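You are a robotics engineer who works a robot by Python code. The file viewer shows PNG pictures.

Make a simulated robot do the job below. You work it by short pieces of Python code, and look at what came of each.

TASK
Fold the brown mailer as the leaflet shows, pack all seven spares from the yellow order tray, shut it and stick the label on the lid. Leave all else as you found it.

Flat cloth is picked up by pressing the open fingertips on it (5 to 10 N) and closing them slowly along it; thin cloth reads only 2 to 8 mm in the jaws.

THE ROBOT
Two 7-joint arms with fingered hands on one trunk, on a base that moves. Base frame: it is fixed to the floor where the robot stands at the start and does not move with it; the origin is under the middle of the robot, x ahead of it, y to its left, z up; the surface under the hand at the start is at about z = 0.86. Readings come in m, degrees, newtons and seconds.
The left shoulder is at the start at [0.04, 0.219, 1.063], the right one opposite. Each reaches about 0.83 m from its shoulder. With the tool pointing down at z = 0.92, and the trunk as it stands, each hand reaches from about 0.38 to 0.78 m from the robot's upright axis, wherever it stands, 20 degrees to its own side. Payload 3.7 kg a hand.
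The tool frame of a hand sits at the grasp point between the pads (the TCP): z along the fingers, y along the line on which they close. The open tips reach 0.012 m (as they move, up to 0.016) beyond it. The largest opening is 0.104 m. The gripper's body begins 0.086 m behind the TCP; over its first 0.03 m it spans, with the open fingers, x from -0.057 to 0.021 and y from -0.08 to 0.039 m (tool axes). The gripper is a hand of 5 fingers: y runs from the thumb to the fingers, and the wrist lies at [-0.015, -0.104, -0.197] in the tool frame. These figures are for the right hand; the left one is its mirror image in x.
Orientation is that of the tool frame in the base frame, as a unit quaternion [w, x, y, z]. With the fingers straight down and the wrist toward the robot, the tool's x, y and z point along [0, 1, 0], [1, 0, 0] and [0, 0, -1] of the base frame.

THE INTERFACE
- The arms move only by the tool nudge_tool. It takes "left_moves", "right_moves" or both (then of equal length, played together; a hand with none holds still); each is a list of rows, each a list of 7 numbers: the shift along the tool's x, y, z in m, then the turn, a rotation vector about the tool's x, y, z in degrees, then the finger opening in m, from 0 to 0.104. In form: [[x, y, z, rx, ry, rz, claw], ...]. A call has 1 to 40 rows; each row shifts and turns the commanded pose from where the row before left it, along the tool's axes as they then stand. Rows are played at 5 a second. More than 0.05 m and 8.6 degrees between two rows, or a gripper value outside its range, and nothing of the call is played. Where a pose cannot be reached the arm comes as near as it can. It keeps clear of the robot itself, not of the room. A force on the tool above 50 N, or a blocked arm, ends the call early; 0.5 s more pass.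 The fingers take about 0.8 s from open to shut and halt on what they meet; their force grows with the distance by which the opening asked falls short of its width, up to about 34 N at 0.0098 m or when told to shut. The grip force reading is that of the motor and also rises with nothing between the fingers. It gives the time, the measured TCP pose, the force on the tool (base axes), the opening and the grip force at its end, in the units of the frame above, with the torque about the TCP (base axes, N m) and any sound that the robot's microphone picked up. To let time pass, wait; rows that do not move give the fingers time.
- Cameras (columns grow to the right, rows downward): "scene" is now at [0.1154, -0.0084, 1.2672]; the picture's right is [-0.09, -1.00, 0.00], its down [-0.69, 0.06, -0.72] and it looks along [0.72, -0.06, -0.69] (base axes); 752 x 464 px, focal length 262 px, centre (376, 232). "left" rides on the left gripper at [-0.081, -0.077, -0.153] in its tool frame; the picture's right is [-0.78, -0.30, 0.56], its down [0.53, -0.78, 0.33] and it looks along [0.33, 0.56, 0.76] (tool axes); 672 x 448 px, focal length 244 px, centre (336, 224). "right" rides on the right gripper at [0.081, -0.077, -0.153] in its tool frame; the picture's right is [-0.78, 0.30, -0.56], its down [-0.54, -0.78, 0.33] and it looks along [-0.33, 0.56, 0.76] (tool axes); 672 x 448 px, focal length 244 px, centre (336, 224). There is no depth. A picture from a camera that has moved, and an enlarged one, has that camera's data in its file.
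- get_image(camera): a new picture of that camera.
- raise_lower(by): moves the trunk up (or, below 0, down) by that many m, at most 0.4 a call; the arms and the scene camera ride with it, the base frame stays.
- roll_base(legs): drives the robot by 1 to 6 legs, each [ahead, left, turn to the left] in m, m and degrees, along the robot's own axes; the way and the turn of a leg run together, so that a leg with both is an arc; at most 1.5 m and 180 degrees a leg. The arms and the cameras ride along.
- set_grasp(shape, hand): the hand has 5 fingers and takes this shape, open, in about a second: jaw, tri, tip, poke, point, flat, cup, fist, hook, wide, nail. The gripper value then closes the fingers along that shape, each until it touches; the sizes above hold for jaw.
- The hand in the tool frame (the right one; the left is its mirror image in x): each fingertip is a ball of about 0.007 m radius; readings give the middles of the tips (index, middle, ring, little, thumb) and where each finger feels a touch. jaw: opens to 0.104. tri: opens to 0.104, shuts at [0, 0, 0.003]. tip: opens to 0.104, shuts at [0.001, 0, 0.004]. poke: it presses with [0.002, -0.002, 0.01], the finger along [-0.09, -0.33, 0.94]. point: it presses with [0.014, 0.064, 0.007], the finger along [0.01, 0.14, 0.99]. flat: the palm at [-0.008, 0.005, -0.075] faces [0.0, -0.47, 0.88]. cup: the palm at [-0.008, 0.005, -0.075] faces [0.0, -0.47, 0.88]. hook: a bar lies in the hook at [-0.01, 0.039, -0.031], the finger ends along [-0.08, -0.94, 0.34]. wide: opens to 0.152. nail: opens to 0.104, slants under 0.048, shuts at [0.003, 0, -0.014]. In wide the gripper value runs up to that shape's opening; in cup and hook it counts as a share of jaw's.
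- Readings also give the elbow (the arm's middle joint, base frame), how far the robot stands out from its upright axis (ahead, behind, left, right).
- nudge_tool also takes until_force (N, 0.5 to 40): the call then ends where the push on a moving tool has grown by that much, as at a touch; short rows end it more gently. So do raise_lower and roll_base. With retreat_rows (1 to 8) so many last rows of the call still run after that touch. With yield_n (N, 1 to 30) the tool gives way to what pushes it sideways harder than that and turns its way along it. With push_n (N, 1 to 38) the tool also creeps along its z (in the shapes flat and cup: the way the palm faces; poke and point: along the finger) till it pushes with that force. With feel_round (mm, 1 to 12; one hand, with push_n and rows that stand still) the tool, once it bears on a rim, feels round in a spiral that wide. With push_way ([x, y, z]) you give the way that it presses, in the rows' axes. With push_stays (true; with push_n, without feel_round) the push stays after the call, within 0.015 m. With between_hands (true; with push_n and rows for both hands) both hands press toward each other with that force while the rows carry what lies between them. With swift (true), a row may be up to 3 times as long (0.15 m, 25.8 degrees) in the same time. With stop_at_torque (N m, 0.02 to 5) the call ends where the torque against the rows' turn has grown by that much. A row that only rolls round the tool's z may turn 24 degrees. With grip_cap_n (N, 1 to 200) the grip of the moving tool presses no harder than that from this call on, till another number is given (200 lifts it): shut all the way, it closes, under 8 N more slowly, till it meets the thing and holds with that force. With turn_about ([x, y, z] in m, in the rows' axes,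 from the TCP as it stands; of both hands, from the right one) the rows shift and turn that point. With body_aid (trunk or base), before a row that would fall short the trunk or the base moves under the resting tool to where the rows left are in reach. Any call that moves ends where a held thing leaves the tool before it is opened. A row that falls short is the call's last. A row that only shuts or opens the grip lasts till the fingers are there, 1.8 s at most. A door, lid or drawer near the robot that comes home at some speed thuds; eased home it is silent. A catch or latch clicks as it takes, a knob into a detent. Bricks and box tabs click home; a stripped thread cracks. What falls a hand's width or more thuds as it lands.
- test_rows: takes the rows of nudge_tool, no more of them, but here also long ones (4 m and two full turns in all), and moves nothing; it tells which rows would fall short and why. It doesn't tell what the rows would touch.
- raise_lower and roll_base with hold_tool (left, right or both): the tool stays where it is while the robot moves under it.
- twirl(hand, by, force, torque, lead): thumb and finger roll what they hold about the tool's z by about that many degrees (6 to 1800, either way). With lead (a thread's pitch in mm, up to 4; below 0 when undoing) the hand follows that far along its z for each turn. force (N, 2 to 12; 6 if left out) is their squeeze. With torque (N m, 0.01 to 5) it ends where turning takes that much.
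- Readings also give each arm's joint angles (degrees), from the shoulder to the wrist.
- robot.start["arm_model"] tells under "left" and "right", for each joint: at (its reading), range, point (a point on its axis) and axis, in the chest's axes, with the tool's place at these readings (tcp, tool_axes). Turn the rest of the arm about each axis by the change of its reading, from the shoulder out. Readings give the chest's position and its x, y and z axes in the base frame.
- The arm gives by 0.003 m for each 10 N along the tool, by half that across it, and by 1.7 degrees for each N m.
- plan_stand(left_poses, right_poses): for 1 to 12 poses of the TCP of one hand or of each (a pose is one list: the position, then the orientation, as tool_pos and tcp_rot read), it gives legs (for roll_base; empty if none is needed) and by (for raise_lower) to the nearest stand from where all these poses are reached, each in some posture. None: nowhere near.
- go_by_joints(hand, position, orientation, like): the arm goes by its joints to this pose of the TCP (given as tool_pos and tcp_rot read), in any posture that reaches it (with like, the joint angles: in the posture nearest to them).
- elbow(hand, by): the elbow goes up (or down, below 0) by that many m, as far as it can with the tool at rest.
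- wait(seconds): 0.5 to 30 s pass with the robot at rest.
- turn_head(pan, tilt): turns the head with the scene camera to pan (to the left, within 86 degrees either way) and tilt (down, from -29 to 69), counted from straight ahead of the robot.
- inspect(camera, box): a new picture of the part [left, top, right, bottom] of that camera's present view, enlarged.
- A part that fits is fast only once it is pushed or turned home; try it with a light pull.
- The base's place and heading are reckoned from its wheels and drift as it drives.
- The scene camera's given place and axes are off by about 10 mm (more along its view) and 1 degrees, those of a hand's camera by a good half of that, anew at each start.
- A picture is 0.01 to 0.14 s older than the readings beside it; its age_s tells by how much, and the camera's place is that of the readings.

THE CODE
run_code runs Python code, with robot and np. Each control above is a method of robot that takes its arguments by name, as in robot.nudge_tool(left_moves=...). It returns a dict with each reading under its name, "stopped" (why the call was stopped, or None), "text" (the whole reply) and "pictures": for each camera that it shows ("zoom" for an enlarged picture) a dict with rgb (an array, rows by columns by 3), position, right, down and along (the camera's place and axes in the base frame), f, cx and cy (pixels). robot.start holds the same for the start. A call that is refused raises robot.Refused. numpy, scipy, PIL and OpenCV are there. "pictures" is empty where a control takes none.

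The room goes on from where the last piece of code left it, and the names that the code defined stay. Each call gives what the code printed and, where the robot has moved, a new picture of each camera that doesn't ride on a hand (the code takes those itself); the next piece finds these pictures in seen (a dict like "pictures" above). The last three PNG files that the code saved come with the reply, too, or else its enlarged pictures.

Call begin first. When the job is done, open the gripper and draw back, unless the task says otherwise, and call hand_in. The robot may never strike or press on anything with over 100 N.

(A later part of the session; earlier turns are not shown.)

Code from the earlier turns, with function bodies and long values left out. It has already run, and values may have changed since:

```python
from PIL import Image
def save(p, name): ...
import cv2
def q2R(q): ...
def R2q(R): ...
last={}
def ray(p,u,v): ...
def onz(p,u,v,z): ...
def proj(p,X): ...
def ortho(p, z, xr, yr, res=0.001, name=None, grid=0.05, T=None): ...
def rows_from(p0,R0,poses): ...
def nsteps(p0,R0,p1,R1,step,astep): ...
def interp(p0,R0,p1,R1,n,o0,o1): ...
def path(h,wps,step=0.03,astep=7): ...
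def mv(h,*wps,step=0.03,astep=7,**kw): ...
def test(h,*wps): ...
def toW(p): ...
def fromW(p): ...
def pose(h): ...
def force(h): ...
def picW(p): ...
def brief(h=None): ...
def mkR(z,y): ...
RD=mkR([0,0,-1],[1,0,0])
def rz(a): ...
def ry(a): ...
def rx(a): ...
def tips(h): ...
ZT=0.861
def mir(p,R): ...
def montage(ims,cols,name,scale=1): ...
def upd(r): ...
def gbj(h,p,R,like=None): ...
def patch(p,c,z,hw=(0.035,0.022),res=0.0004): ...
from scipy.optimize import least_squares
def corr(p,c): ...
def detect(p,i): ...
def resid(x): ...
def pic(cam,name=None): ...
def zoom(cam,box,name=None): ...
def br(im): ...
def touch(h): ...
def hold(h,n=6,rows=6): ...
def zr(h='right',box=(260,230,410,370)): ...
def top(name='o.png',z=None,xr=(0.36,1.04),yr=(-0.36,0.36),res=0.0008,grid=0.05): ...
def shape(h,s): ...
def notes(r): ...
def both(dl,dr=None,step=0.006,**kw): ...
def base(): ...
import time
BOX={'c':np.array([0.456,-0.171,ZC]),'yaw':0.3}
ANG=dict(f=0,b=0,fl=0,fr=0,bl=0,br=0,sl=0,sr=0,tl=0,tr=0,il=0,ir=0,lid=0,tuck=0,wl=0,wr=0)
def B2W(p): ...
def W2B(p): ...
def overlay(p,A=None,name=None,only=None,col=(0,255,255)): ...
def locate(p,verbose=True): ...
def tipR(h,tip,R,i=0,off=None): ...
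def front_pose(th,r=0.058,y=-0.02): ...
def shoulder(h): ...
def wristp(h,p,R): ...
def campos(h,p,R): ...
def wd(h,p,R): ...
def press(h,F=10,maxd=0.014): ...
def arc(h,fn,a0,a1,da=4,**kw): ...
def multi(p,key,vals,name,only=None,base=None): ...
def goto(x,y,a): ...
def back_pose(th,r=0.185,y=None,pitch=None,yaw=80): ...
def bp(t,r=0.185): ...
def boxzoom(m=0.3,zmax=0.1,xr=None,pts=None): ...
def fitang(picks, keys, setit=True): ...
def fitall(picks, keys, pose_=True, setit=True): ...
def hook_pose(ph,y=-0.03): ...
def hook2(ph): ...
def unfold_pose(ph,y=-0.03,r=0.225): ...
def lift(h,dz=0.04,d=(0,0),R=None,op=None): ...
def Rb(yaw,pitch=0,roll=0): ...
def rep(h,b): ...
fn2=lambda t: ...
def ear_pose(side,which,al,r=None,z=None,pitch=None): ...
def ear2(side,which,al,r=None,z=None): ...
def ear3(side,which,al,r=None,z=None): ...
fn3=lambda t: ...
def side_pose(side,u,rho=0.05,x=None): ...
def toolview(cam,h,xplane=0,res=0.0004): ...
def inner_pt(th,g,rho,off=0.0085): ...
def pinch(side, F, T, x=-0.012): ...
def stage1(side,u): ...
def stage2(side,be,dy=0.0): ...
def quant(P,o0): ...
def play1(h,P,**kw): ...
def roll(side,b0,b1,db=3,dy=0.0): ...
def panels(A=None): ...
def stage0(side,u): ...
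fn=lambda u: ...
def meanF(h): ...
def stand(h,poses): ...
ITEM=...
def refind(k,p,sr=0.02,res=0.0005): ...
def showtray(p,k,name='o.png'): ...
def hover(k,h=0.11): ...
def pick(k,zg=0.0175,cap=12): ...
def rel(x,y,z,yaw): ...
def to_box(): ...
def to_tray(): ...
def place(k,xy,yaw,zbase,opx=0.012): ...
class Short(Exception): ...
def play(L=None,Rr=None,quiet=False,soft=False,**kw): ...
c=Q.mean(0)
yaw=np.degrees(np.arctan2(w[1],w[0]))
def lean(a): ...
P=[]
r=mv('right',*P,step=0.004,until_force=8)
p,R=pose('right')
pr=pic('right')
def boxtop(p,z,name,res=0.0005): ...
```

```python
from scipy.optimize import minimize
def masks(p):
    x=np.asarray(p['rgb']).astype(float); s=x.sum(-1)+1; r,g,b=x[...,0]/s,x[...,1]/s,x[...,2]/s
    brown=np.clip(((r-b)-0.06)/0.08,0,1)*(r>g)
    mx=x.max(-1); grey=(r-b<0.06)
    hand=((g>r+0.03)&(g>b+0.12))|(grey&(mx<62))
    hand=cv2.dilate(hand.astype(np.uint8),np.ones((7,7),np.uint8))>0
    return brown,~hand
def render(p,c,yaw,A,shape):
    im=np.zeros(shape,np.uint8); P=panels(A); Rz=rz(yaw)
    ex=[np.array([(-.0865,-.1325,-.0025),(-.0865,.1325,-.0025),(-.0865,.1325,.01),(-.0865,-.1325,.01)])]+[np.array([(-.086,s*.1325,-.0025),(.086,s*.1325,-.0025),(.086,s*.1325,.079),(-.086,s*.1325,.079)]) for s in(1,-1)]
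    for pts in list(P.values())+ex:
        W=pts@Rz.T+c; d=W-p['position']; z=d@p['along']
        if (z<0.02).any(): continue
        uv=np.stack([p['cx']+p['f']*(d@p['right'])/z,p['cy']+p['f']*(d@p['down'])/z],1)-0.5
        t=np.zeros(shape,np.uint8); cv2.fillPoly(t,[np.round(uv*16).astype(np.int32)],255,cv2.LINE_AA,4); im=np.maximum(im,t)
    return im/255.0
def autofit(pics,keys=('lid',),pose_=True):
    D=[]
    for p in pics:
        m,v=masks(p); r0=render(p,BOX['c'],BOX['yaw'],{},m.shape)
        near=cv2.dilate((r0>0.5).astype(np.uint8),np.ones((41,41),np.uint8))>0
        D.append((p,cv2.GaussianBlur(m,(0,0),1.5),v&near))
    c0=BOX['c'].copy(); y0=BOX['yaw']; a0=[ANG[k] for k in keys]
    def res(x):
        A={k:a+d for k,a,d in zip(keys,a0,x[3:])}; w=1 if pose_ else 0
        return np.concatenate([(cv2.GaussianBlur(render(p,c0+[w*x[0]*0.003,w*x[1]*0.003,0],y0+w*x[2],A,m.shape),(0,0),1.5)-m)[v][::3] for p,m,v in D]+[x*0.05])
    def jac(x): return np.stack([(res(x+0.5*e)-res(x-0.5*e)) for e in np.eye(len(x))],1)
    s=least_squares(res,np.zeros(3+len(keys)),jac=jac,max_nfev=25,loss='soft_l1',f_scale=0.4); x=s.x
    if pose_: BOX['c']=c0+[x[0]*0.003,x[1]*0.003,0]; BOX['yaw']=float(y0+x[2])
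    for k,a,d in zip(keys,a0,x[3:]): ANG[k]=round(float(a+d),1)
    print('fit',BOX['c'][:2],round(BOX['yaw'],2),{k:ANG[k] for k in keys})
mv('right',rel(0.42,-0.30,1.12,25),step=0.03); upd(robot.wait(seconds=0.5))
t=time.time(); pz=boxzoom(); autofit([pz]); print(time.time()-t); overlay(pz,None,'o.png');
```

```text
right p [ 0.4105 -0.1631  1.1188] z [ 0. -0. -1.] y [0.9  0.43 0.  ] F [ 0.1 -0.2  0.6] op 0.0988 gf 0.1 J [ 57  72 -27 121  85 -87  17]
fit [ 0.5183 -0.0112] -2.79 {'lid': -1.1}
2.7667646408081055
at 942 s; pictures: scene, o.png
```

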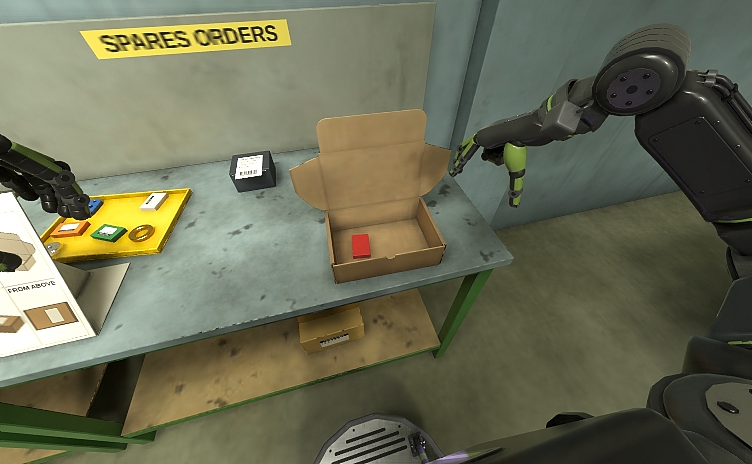

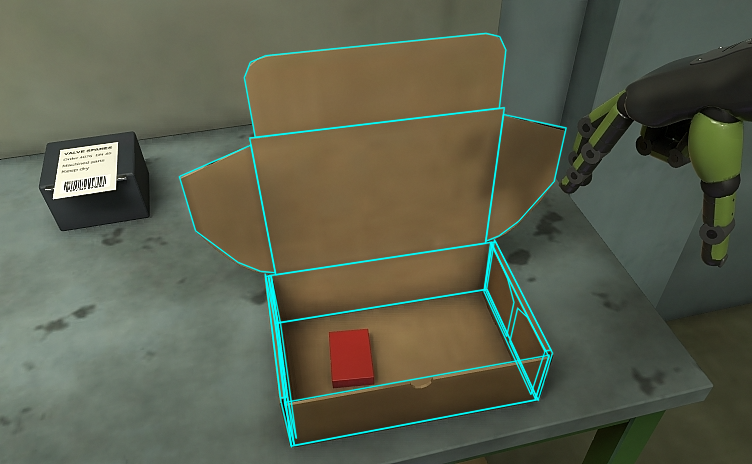

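```python
def tidy(h='right',lim=72):
    if last[h+'_joint angles'][1]>lim:
        r=upd(robot.elbow(hand=h,by=-0.05)); print('elbow',np.round(last[h+'_joint angles']),toW(last[h+'_elbow']))
def to_box():
    p,R=pose('right')
    mv('right',([max(p[0],0.79),min(p[1],0.66),1.06],rz(80)@RD),([0.76,0.66,1.19],rz(78)@RD),rel(0.47,-0.22,1.19,25),step=0.03,quiet=True); tidy()
    goto(-0.04,0.57,0); goto(-0.04,0.13,0)
    mv('right',rel(0.43,-0.27,1.12,30),step=0.03,quiet=True)
    goto(0.0,0.13,0); tidy()
    upd(robot.turn_head(pan=-15,tilt=48)); brief('right')
    pz=boxzoom(); autofit([pz]); overlay(pz,None,'o.png')
def to_tray():
    mv('right',rel(0.43,-0.22,1.15,25),step=0.03,quiet=True)
    goto(-0.04,0.30,0)
    mv('right',rel(0.47,-0.22,1.19,25),step=0.03,quiet=True); tidy()
    goto(-0.04,0.58,52); goto(0.135,0.60,52)
    upd(robot.turn_head(pan=-25,tilt=42))
    mv('right',([0.76,0.66,1.19],rz(78)@RD),([0.82,0.63,1.02],rz(80)@RD,0.07),step=0.03); tidy(); upd(robot.wait(seconds=0.5))
LEFT=['ring','blue','white','green','orange','disc']
def survey(k):
    pr=pic('right','r.png'); sh=[]
    for kk in LEFT:
        c,s=refind(kk,pr)
        if s>0.7: sh.append(c-np.array(ITEM[kk]['c']))
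    d=np.median(sh,0) if sh else np.zeros(2); print('shift',d,len(sh))
    for kk in LEFT: ITEM[kk]['c']=np.array(ITEM[kk]['c'])+d
    showtray(pr,k); return pr
to_tray(); pr=survey('ring')
```

```text
base [-0.0383  0.3014  0.1   ] None
base [-0.0375  0.5803 49.9   ] None
base [ 0.1348  0.6044 52.3   ] None
right p [0.8202 0.6275 1.0198] z [-0. -0. -1.] y [ 0.17  0.99 -0.  ] F [-0.5 -0.5  0.1] op 0.0703 gf 0.0 J [ 38  89 -34  83 111 -64 -38]
elbow [ 13.  80.   3.  84.  99. -74. -35.] [0.6009 0.336  1.1484]
ring match 0.92 shift [0.004 0.007]
blue match 0.71 shift [0.0005 0.006 ]
white match 0.72 shift [0.004 0.007]
green match 0.9 shift [0.002 0.005]
orange match 0.9 shift [0.0015 0.005 ]
disc match 0.56 shift [0.0015 0.0055]
shift [0.002 0.006] 5
at 960 s; pictures: scene, r.png, o.png
```

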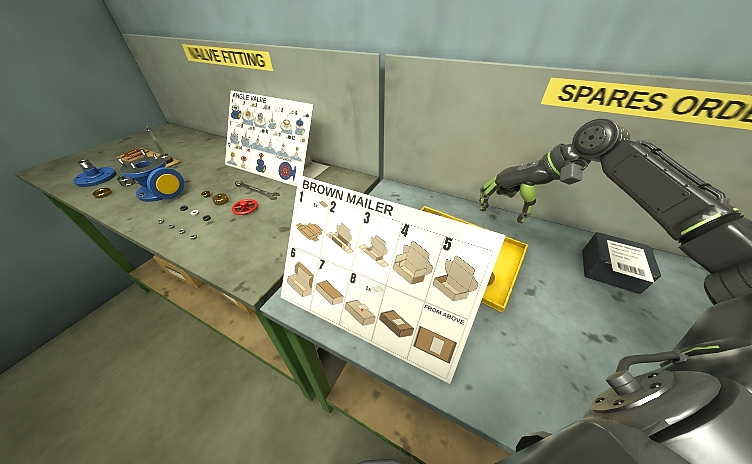

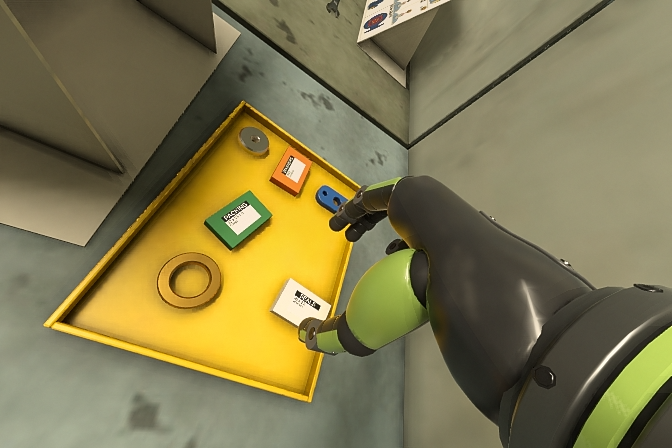

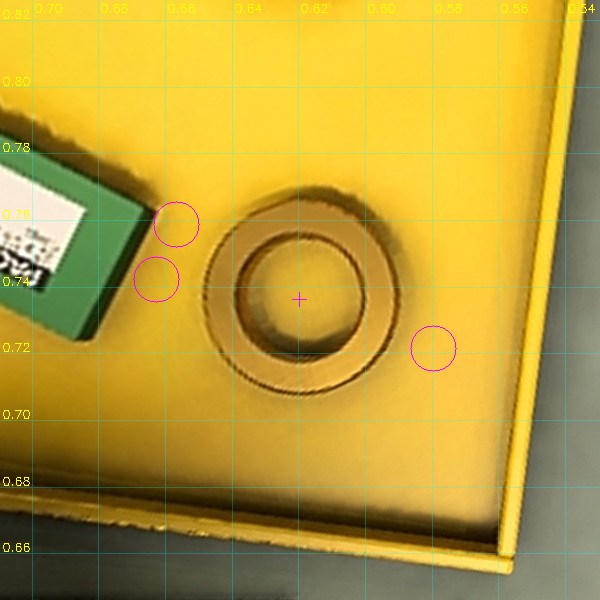

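```python
import inspect as _i
print(ITEM); print(LEFT); print(BOX); print(ANG)
print(base()); brief('right')
```

```text
{'red': {'c': array([0.8555, 0.7275]), 'yaw': 106, 'w': 0.043, 'top': 0.02, 'dx': 0.009, 'op': 0.055, 'zg': np.float64(0.01639999999999997)}, 'white': {'c': array([0.8685, 0.621 ]), 'yaw': 75, 'w': 0.045, 'top': 0.02}, 'green': {'c': array([0.7585, 0.7045]), 'yaw': 62, 'w': 0.069, 'top': 0.02}, 'orange': {'c': array([0.8015, 0.8135]), 'yaw': 83.6, 'w': 0.068, 'top': 0.02}, 'blue': {'c': array([0.8875, 0.7985]), 'yaw': 82, 'w': 0.038, 'top': 0.015}, 'ring': {'c': array([0.736 , 0.6195]), 'yaw': 70, 'w': 0.057, 'top': 0.012}, 'disc': {'c': array([0.735, 0.834]), 'yaw': 85, 'w': 0.042, 'top': 0.012}}
['ring', 'blue', 'white', 'green', 'orange', 'disc']
{'c': array([ 0.5183, -0.0112,  0.8635]), 'yaw': -2.7871235631102196}
{'f': 89.0, 'b': 90.3, 'fl': 90, 'fr': 90, 'bl': 90, 'br': 90, 'sl': 90, 'sr': 90, 'tl': 90, 'tr': 90, 'il': 90, 'ir': 90, 'lid': -1.1, 'tuck': -3, 'wl': 0, 'wr': 0}
[ 0.1347  0.6043 52.3   ]
right p [0.8196 0.6276 1.0199] z [ 0.  0. -1.] y [0.17 0.98 0.  ] F [-0.4 -0.1 -0.8] op 0.0703 gf 0.1 J [ 12  80   4  84 100 -73 -35]
at 960 s; pictures: none, as the robot has not moved
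```

```python
pr=survey('green')
ps=pic('scene','s.png')
```

```text
ring match 0.92 shift [0.002 0.001]
blue match 0.71 shift [-0.0015  0.    ]
white match 0.72 shift [0.002 0.001]
green match 0.91 shift [ 0.    -0.001]
orange match 0.9 shift [-0.0005 -0.001 ]
disc match 0.56 shift [-0.0005 -0.0005]
shift [0. 0.] 5
at 960 s; pictures: r.png, o.png, s.png
```

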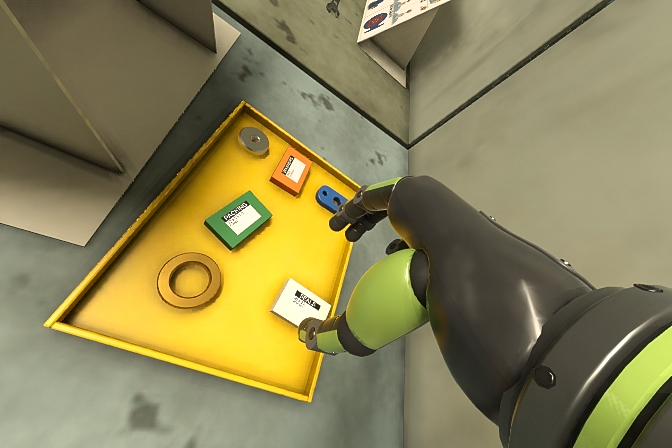

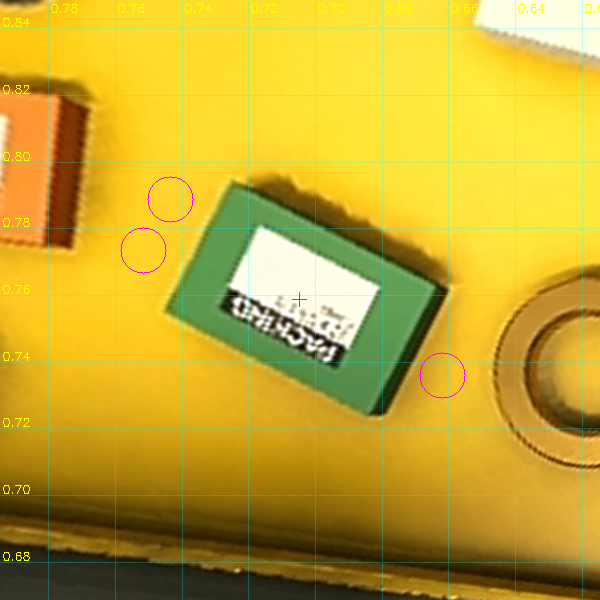

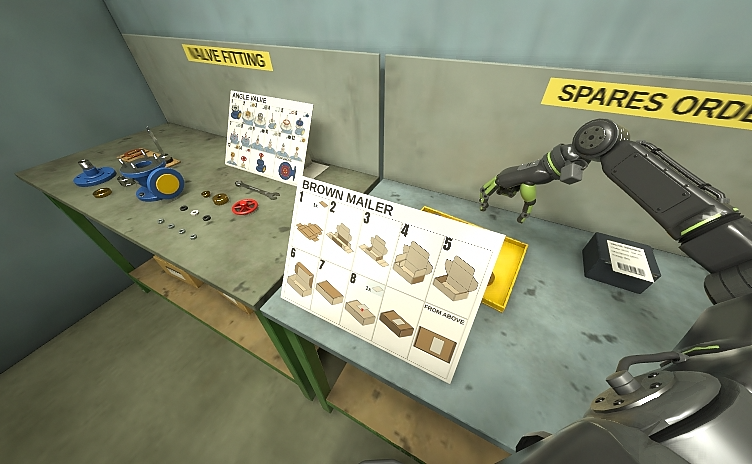

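```python
z1=zoom('scene',[278,235,385,350],'z1.png')
z2=zoom('scene',[345,280,480,390],'z2.png')
z3=zoom('scene',[570,220,680,305],'z3.png')
```

```text
at 960 s; pictures: z1.png, z2.png, z3.png
```

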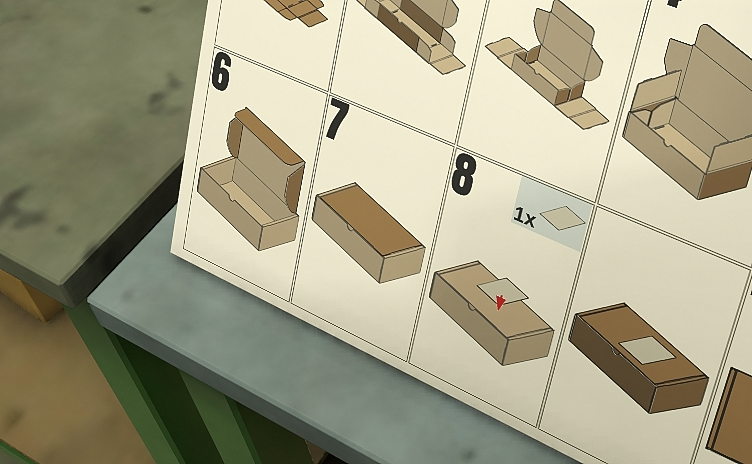

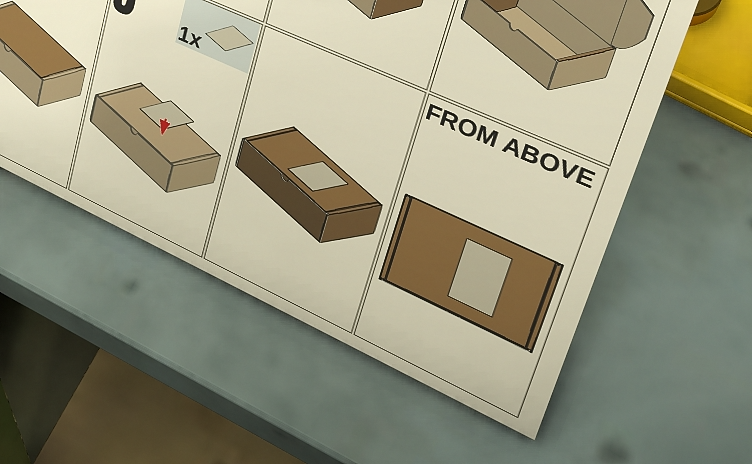

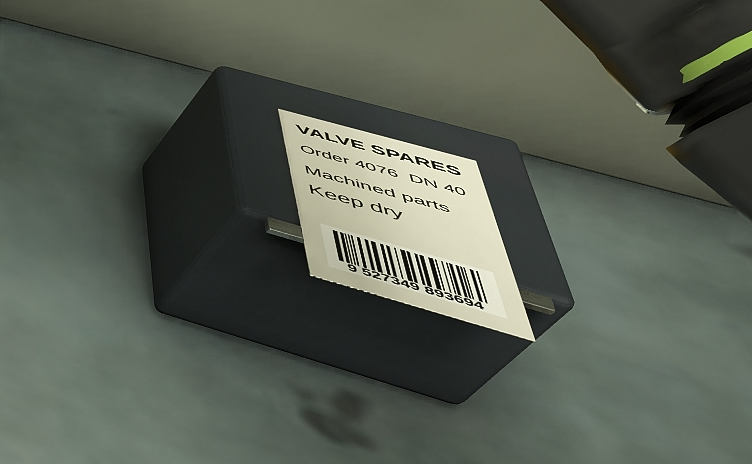

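```python
def place(k,xy,yaw,zbase,opx=0.012):
    it=ITEM[k]; R=Rb(yaw); zt=zbase+it['zg']-0.0045
    r=mv('right',(B2W([xy[0]-0.04,xy[1],0.17]),R),(B2W([*xy,0.125]),R),step=0.03,quiet=True)
    if r['stopped']: print(r['stopped']); return False
    upd(robot.wait(seconds=0.5))
    r=mv('right',(B2W([*xy,zt+0.012]),R),step=0.012,quiet=True)
    if r['stopped']: print(r['stopped']); return False
    upd(robot.wait(seconds=0.5))
    r=mv('right',(B2W([*xy,zt-0.005]),R),step=0.004,until_force=2); at=W2B(pose('right')[0]); print('at',at,'expected z',zt,meanF('right'))
    if abs(at[2]-zt)>0.006: print('touchdown height off; not opening'); return False
    return release(xy,opx)
def release(xy,opx=0.012):
    p,R=pose('right'); op=last['right_opening']+opx
    play1('right',[(p,R,op-0.005),(p,R,op),(p,R,op)]); print(touch('right'))
    r=mv('right',(p+[0,0,0.025],R,op),step=0.006,quiet=True); print(r['stopped'],meanF('right'),touch('right'))
    r=mv('right',(B2W([*xy,0.125]),R,op),(B2W([xy[0]-0.05,xy[1]-0.03,0.19]),R,op),step=0.02)
    if r['stopped']: mv('right',(B2W([*xy,0.125]),R,op),(B2W([xy[0]-0.05,xy[1]-0.03,0.19]),R,op),step=0.02)
    upd(robot.wait(seconds=0.5)); return True
ITEM['green']['yaw']=63
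p,R,op=hover('green',0.11); print(p,op,wd('right',p,R)); test('right',(p,R),hover('green',0.0175)[:2])
mv('right',(p,R,op),step=0.02); upd(robot.wait(seconds=0.5))
pr=survey('green')
```

```text
[0.7585 0.7045 0.971 ] 0.083 0.4045800647838006
every row is in reach
right fingertips at the last pose, as now bent (base frame): [[0.646, 0.734, 0.875], [0.663, 0.73, 0.875], [0.664, 0.678, 0.935], [0.674, 0.673, 0.941], [0.63, 0.65, 0.876]]
right p [0.7608 0.7091 0.9724] z [ 0.  0. -1.] y [0.45 0.89 0.  ] F [ 0.4  1.  -0.6] op 0.0829 gf 0.1 J [ 15  75  -8 104  74 -63   6]
ring match 0.43 shift [-0.001  0.002]
blue match 0.51 shift [-0.0135  0.0015]
white match 0.59 shift [0.002 0.001]
green match 0.81 shift [ 0.     -0.0005]
orange match 0.7 shift [-0.0005 -0.0005]
disc match 0.69 shift [0.0005 0.    ]
shift [ 0.     -0.0005] 1
at 962 s; pictures: scene, r.png, o.png
```

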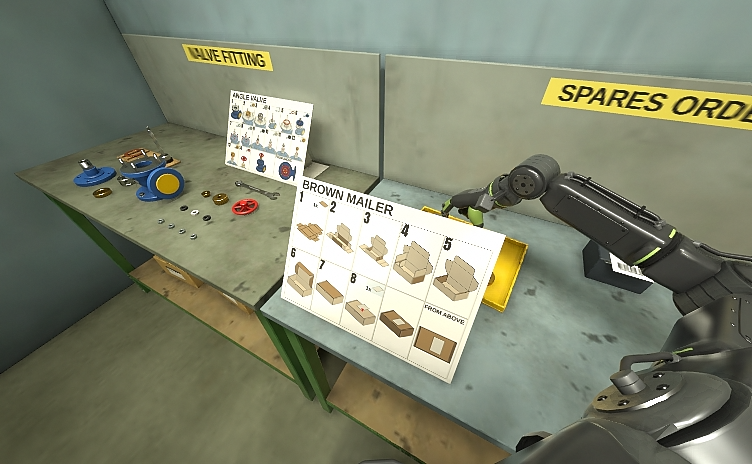

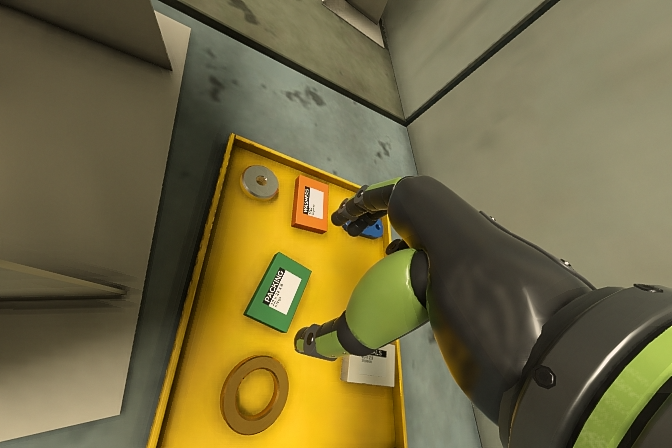

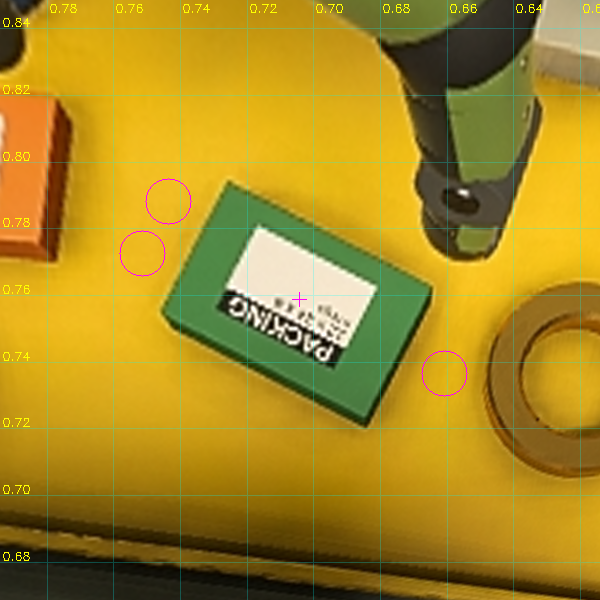

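```python
ITEM['green']['yaw']=62.5; ITEM['green']['c']=np.array([0.758,0.705])
ok=pick('green'); print(ok); pic('right','r.png');
```

```text
right p [0.7597 0.7057 0.8799] z [ 0.01 -0.   -1.  ] y [0.47 0.89 0.  ] F [-0.8  0.2 -0.2] op 0.0829 gf 0.0 J [  6  70 -11 101  66 -53   5]
err [0.0017 0.0007 0.0014] None
right p [0.7597 0.7056 0.8802] z [ 0.01 -0.   -1.  ] y [ 0.46  0.89 -0.  ] F [-0.2 -0.9 -0.4] op 0.0654 gf 12.7 J [  6  70 -11 101  66 -53   5]
[[0.0072, 0.0358, 0.004], [-0.0093, 0.0354, 0.0048], None, None, [0.0002, -0.0336, 0.0025]]
None
right p [0.7589 0.704  0.9693] z [ 0.01 -0.   -1.  ] y [ 0.47  0.88 -0.  ] F [-0.6  0.3  0.4] op 0.0639 gf 11.7 J [ 12  76  -7 106  73 -62   8]
[ 0.17  0.22 -0.63] [[0.0086, 0.0359, 0.0043], [-0.0088, 0.0366, 0.0035], None, None, [0.0006, -0.034, 0.0029]]
True
at 972 s; pictures: scene, r.png
```

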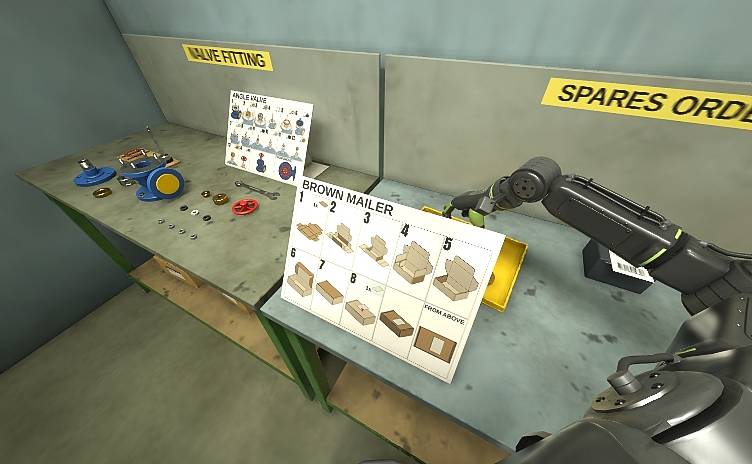

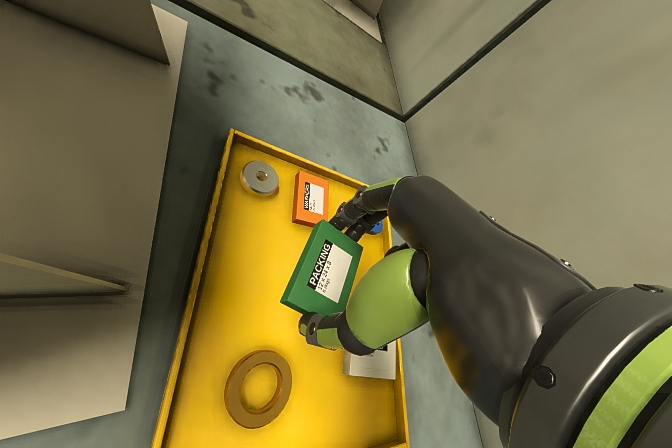

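```python
to_box(); print(touch('right'))
```

```text
base [-0.0372  0.5693  0.2   ] None
base [-0.035   0.1284  0.    ] None
base [-0.0023  0.1293  0.1   ] None
right p [ 0.4306 -0.1395  1.122 ] z [-0.  0. -1.] y [ 0.87  0.5  -0.  ] F [-0.2  0.7 -0.7] op 0.0643 gf 12.0 J [ 62  64 -30 118  84 -90  16]
fit [ 0.5191 -0.0144] -3.03 {'lid': -1.5}
[[0.0086, 0.0358, 0.0038], [-0.0094, 0.0354, 0.0048], None, None, [0.0009, -0.0334, 0.0027]]
at 988 s; pictures: scene, o.png
```

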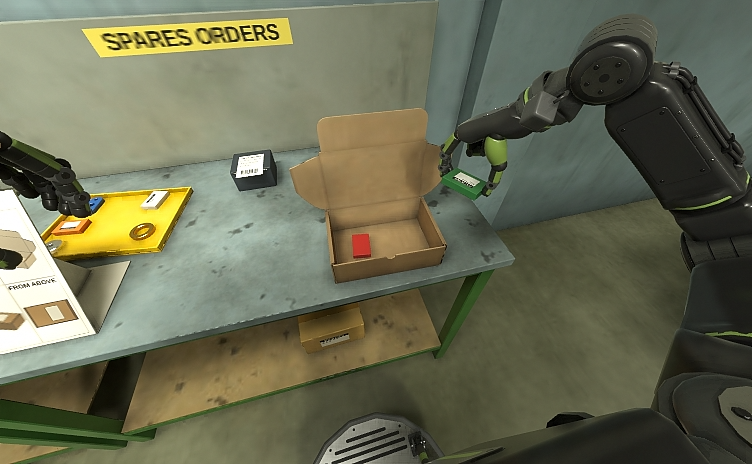

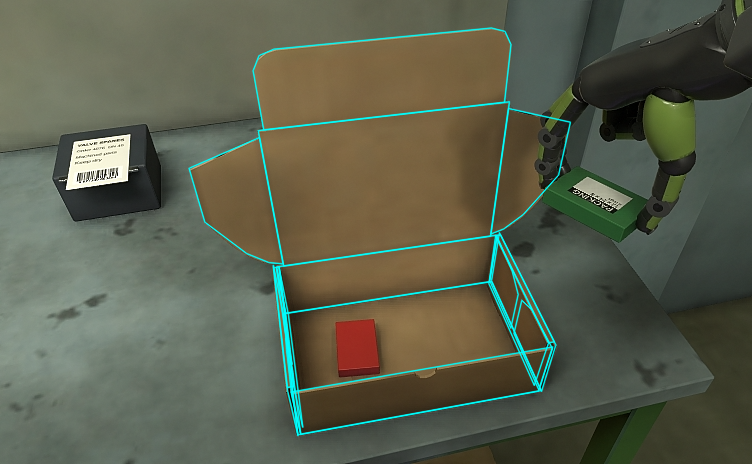

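```python
am=robot.start['arm_model']['right']; print([j['range'] for j in am['joints']] if 'joints' in am else am)
xy=(0.003,-0.057); R=Rb(0)
wps=[(B2W([xy[0]-0.04,xy[1],0.17]),R),(B2W([*xy,0.125]),R),(B2W([*xy,0.012]),R)]
print([round(wd('right',*w),3) for w in wps]); test('right',*wps)
```

```text
{'at': [73.84, 46.19, -43.76, 105.36, -122.29, 100.26, -138.44], 'range': [[-66.0, 170.0], [-23.0, 147.0], [-147.0, 147.0], [2.0, 144.0], [-164.0, 164.0], [-115.0, 115.0], [-172.0, 172.0]], 'point': [[0.0377, -0.1505, 0.0007], [0.0377, -0.219, 0.0007], [0.101, -0.2877, -0.0175], [0.2624, -0.4383, -0.0488], [0.3236, -0.3885, 0.0054], [0.419, -0.2585, 0.1223], [0.4522, -0.2585, 0.0785]], 'axis': [[0.0, -1.0, 0.0001], [-0.2763, -0.0001, -0.9611], [0.6653, -0.7217, -0.1912], [-0.3098, -0.4998, 0.8088], [0.4788, 0.6529, 0.5869], [-0.5289, 0.7481, -0.4008], [0.6043, 0.0003, -0.7968]], 'slides': [False, False, False, False, False, False, False], 'tcp': [0.524, -0.2435, -0.0746], 'tool_axes': [[-0.0004, 1.0, 0.0001], [1.0, 0.0004, 0.0031], [0.0031, 0.0001, -1.0]]}
[np.float64(0.339), np.float64(0.378), np.float64(0.398)]
every row is in reach
right fingertips at the last pose, as now bent (base frame): [[0.586, -0.104, 0.87], [0.589, -0.122, 0.869], [0.547, -0.143, 0.939], [0.548, -0.155, 0.945], [0.508, -0.122, 0.871]]
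at 988 s; pictures: scene
```

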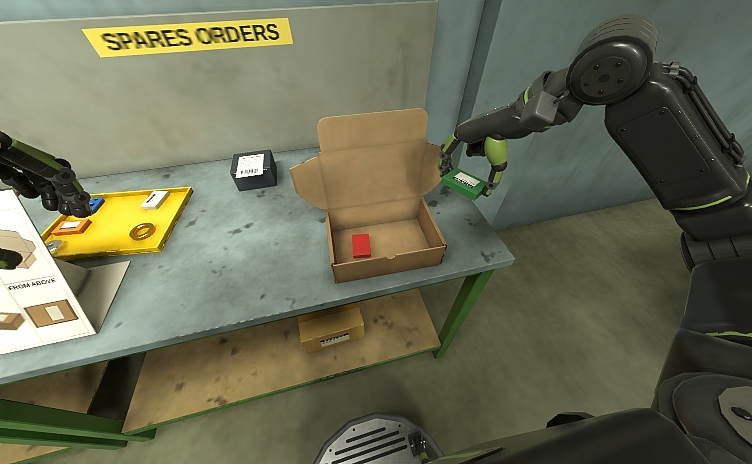

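```python
ok=place('green',(0.003,-0.057),0,0.0,opx=0.014); print(ok); brief('right')
boxtop(boxzoom(),0.015,'o.png'); pic('right','r.png');
```

```text
right p [ 0.5189 -0.0731  0.8776] z [ 0.  0. -1.] y [ 1.   -0.06  0.  ] F [-0.5  0.6  1.6] op 0.0648 gf 12.2 J [ 46  44 -56 107  31 -77  56]
STOPPED stopped in row 5 (right hand): the force on the tool changed by as much as was asked; the commanded pose now lies on the row's line, as far along as the tool got
at [ 0.0029 -0.0586  0.0141] expected z 0.014699999999999994 [0.33 0.19 0.41]
None
None [ 0.12  0.09 -0.04] None
right p [ 0.4666 -0.0995  1.0565] z [ 0.  0. -1.] y [ 1.   -0.05  0.  ] F [-0.1 -0.9  0.5] op 0.0787 gf 0.1 J [  61   52  -43  123   53 -100   54]
True
right p [ 0.4666 -0.0997  1.0563] z [ 0.  0. -1.] y [ 1.   -0.05  0.  ] F [ 0.9 -0.3  0.1] op 0.0787 gf 0.1 J [  61   52  -43  123   53 -100   54]
at 1002 s; pictures: scene, o.png, r.png
```

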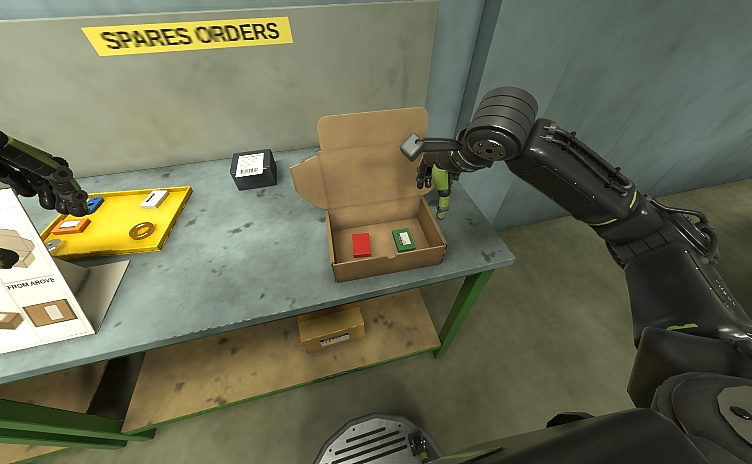

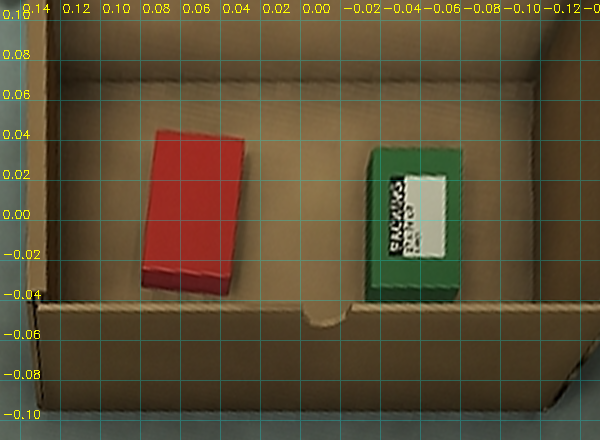

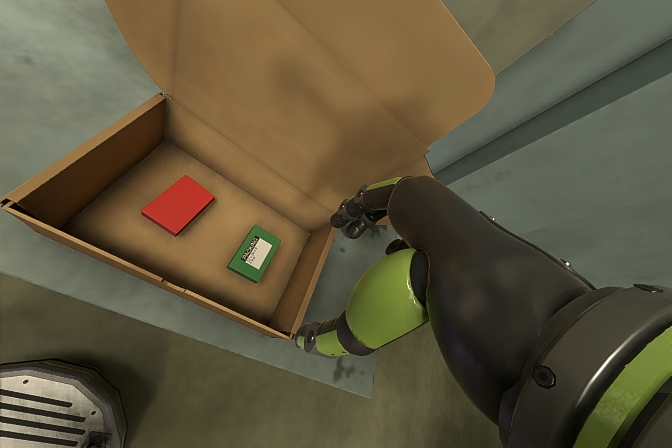

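```python
LEFT.remove('green'); to_tray(); brief('right'); pr=survey('ring')
```

```text
base [-0.0383  0.2987  0.7   ] None
base [-0.0421  0.5876 51.    ] None
base [ 0.1389  0.5966 51.9   ] None
right p [0.8178 0.6297 1.0189] z [-0.    0.01 -1.  ] y [0.17 0.98 0.01] F [-0.1  0.6  0. ] op 0.0709 gf 0.0 J [ 38  86 -31  83 108 -66 -36]
elbow [ 20.  78.  -1.  83.  96. -76. -34.] [0.6006 0.3364 1.1395]
right p [0.8177 0.6297 1.0186] z [-0.    0.01 -1.  ] y [0.17 0.98 0.01] F [ 0.5 -0.4 -0.4] op 0.0709 gf 0.0 J [ 20  77  -2  83  96 -76 -34]
ring match 0.92 shift [ 0.0055 -0.005 ]
blue match 0.64 shift [ 0.0035 -0.007 ]
white match 0.56 shift [ 0.0055 -0.0055]
orange match 0.9 shift [ 0.0045 -0.007 ]
disc match 0.56 shift [ 0.005  -0.0065]
shift [ 0.005 -0.006] 2
at 1021 s; pictures: scene, r.png, o.png
```

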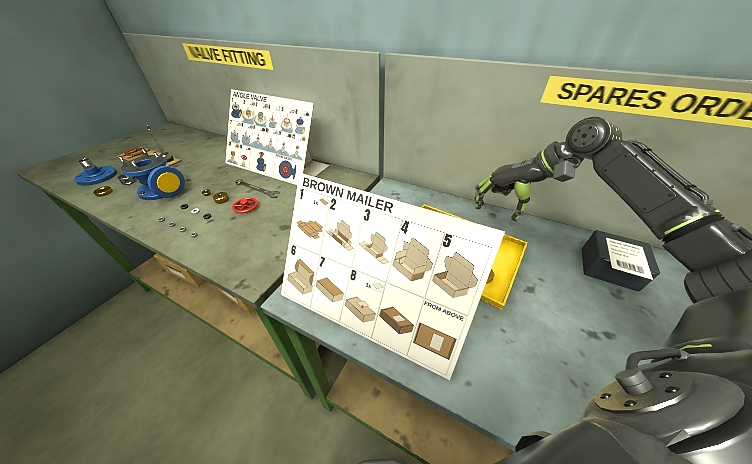

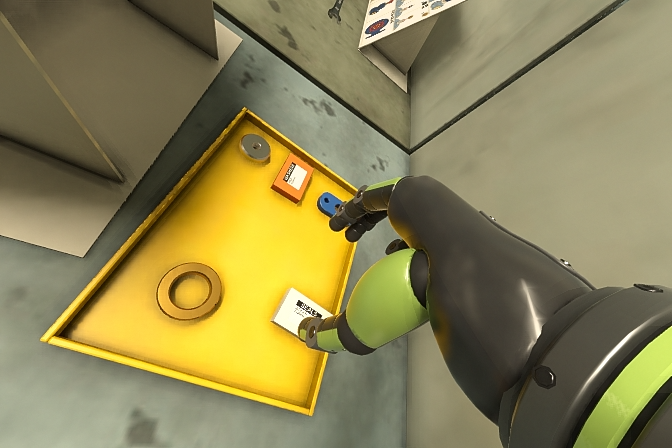

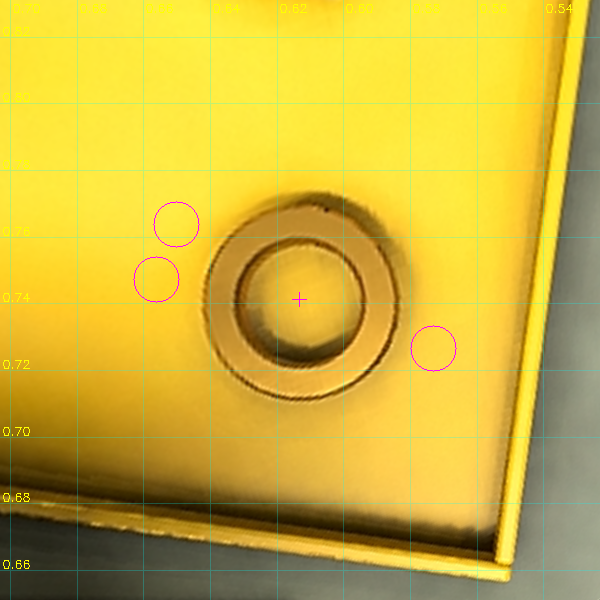

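```python
ITEM['ring']['c']=np.array([0.7405,0.6125]); ITEM['ring']['yaw']=68
p,R,op=hover('ring',0.075); mv('right',([0.76,0.62,0.99],R,op),(p,R,op),step=0.02); upd(robot.wait(seconds=0.5)); brief('right')
pr=pic('right'); uv=proj(pr,np.array([*ITEM['ring']['c'],ZT+0.01])); print(uv)
pz=zoom('right',[uv[0]-75,uv[1]-50,uv[0]+75,uv[1]+50]); im=np.ascontiguousarray(pz['rgb']).astype(np.uint8).copy()
for z,col in((0.0045,(0,255,255)),(0.012,(255,0,255))):
    for rr in(0.0285,0.019):
        for a in range(0,360,6):
            q=proj(pz,np.array([*ITEM['ring']['c'],ZT+z])+rr*np.array([np.cos(np.radians(a)),np.sin(np.radians(a)),0])); cv2.circle(im,(int(q[0]),int(q[1])),1,col,-1)
Image.fromarray(im).save('z.png'); showtray(pr,'ring')
```

```text
right p [0.7414 0.6125 0.9369] z [ 0. -0. -1.] y [0.37 0.93 0.  ] F [ 0.5 -0.7 -0.4] op 0.0717 gf 0.1 J [-21  61  33 108  76 -70 -15]
right p [0.742  0.6128 0.9367] z [ 0. -0. -1.] y [0.37 0.93 0.  ] F [-0.5  0.5  0.2] op 0.0717 gf 0.1 J [-21  61  32 108  76 -70 -15]
[292.915  281.2089]
at 1024 s; pictures: scene, z.png, o.png
```

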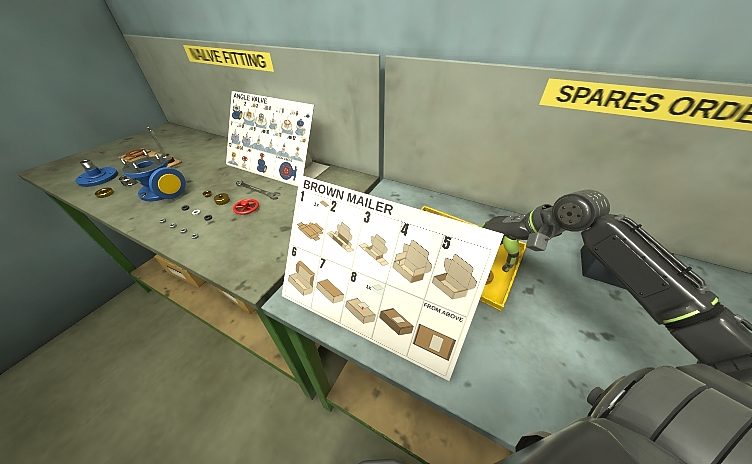

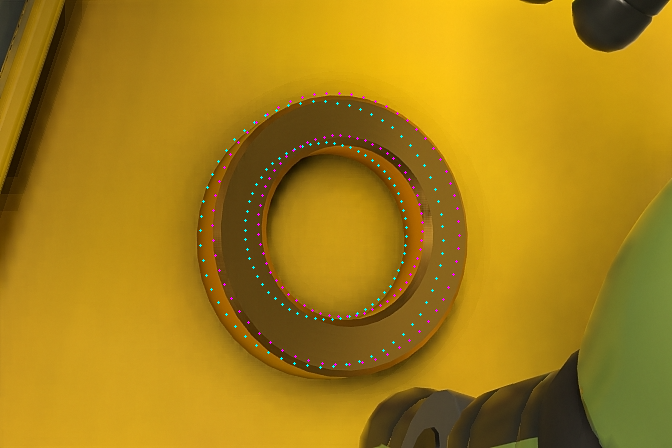

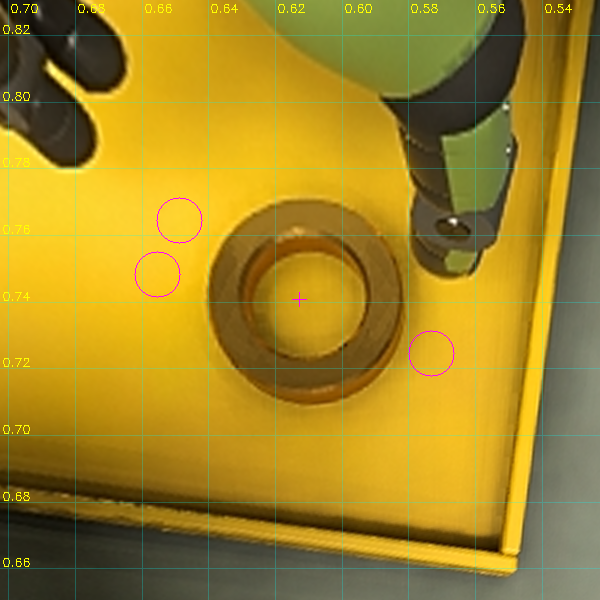

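```python
def pick2(k,cap=12,up=0.0008):
    p,R,op=hover(k,0.045); mv('right',(p,R,op),step=0.012,quiet=True); upd(robot.wait(seconds=0.5))
    p,R,op=hover(k,0.026); mv('right',(p,R,op),step=0.006,quiet=True,until_force=2.5); upd(robot.wait(seconds=0.5))
    if pose('right')[0][2]>p[2]+0.004: print('blocked high',pose('right')[0]-p,touch('right')); return False
    p,R,op=hover(k,0.010); r=mv('right',(p,R,op),step=0.003,until_force=2,quiet=True); pp=pose('right')[0]; print('touch at',pp[2]-ZT,'err',pp-p,touch('right'),meanF('right'))
    if pp[2]-ZT>0.021: print('blocked'); return False
    p,R=pose('right'); p=p+[0,0,up]; r=play1('right',[(p,R,op),(p,R,0.0),(p,R,0.0)],grip_cap_n=cap)
    upd(robot.wait(seconds=0.5)); brief('right'); print(touch('right'))
    ITEM[k]['zg']=pose('right')[0][2]-ZT
    r=mv('right',(p+[0,0,0.015],R,0),step=0.005,quiet=True); print(r['stopped'],meanF('right'),last['right_opening'],touch('right'))
    return True
ITEM['ring']['c']=np.array([0.7412,0.6112]); ITEM['ring']['op']=0.073
print(pick2('ring',cap=14)); pic('right','r.png');
```

```text
touch at 0.015100000000000002 err [0.0022 0.0006 0.0051] [None, [-0.011, 0.0437, 0.0122], None, None, None] [-0.3  -0.4   0.46]
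right p [0.7434 0.6114 0.8765] z [ 0. -0. -1.] y [ 0.37  0.93 -0.  ] F [ 0.3  0.  -0.1] op 0.0499 gf 13.8 J [-20  57  26 104  72 -64 -19]
[[0.0075, 0.0278, 0.0042], [-0.0074, 0.0257, 0.0039], None, None, [-0.0002, -0.03, 0.003]]
None [ 0.06 -0.12 -1.42] 0.0499 [[0.0067, 0.0281, 0.0042], [-0.0083, 0.0259, 0.0038], None, None, [-0.0004, -0.0295, 0.0029]]
True
at 1033 s; pictures: scene, r.png
```

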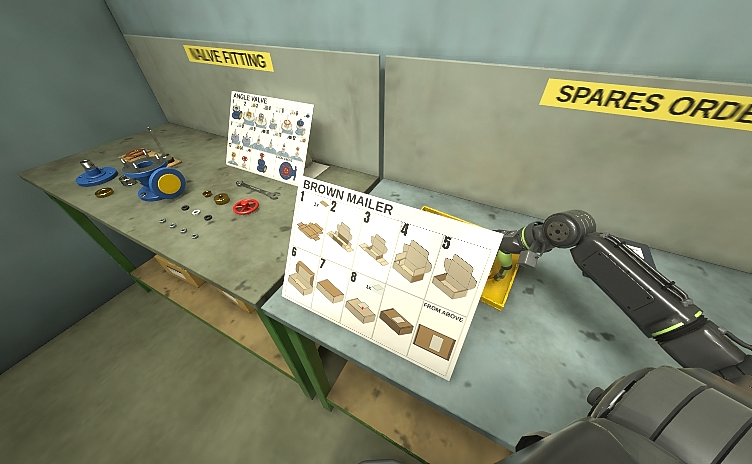

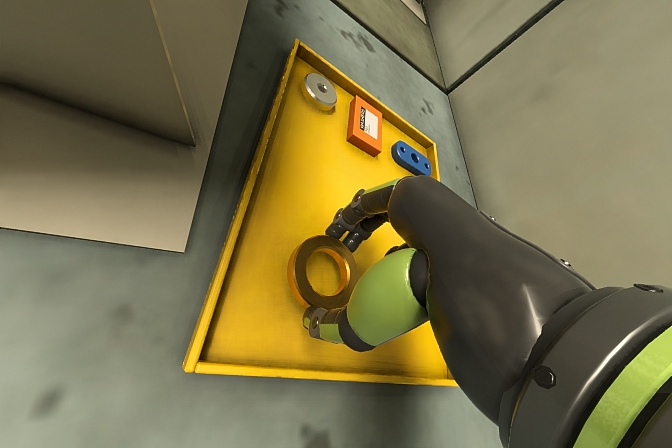

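```python
p,R=pose('right'); mv('right',(p+[0.005,0,0.03],R,0),step=0.01,quiet=True); upd(robot.wait(seconds=2)); print(last['right_opening'],touch('right'))
pr=pic('right'); uv=proj(pr,pose('right')[0]); zoom('right',[uv[0]-75,uv[1]-50,uv[0]+75,uv[1]+50],'z.png');
```

```text
0.0497 [[0.0073, 0.0279, 0.004], [-0.008, 0.0264, 0.0046], None, None, [-0.0003, -0.0302, 0.0031]]
at 1037 s; pictures: scene, z.png
```

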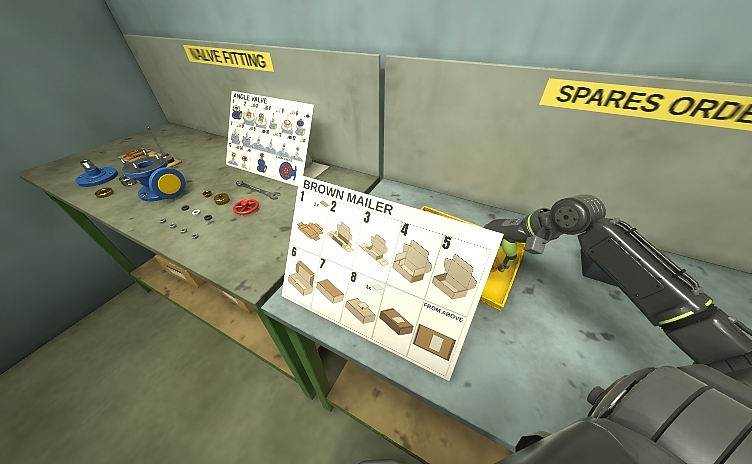

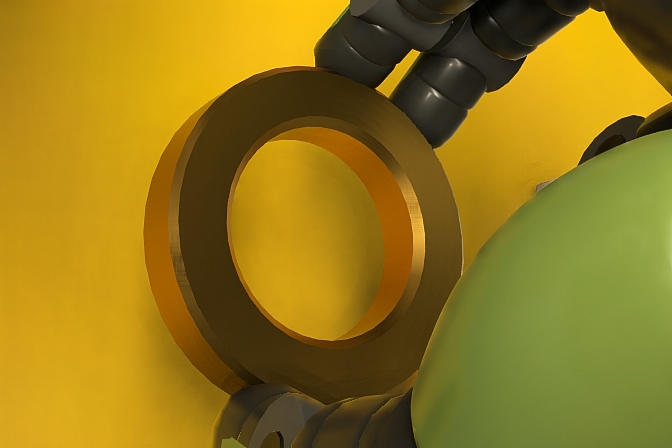

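```python
def heldview(zt,name='h.png',w=0.05):
    p,R=pose('right'); pr=pic('right'); uv=proj(pr,p); pz=zoom('right',[uv[0]-90,uv[1]-60,uv[0]+90,uv[1]+60])
    # view from above with up = tool y, left = tool x
    T=(p,np.stack([R[:,1],R[:,0],-R[:,2]],1))
    return ortho(pz,-zt,(-w,w),(-w,w),0.0002,name,0.01,T)
heldview(0.0005)
p,R=pose('right'); mv('right',(p+[0.02,0.01,0.06],R,0),step=0.015,quiet=True)
to_box(); print(touch('right'),last['right_opening'])
```

```text
elbow [-31. 126.  50. 108. 110. -57.  21.] [0.5958 0.4269 1.3651]
base [-0.0452  0.5699 -0.8   ] None
base [-0.0407  0.134  -0.5   ] None
base [-0.0001  0.1273 -0.1   ] None
elbow [-56. 105.  76. 119.  97. -66.  16.] [ 0.1253 -0.3924  1.2516]
right p [ 0.4292 -0.1418  1.1187] z [ 0.  0. -1.] y [0.87 0.49 0.  ] F [-0.3  0.6 -1.3] op 0.0486 gf 13.8 J [-56 105  75 119  97 -66  16]
fit [ 0.5167 -0.0224] -3.27 {'lid': -1.4}
[[0.008, 0.028, 0.0048], [-0.0079, 0.0272, 0.0045], None, None, [0.0013, -0.029, 0.0032]] 0.0486
at 1056 s; pictures: scene, h.png, o.png
```

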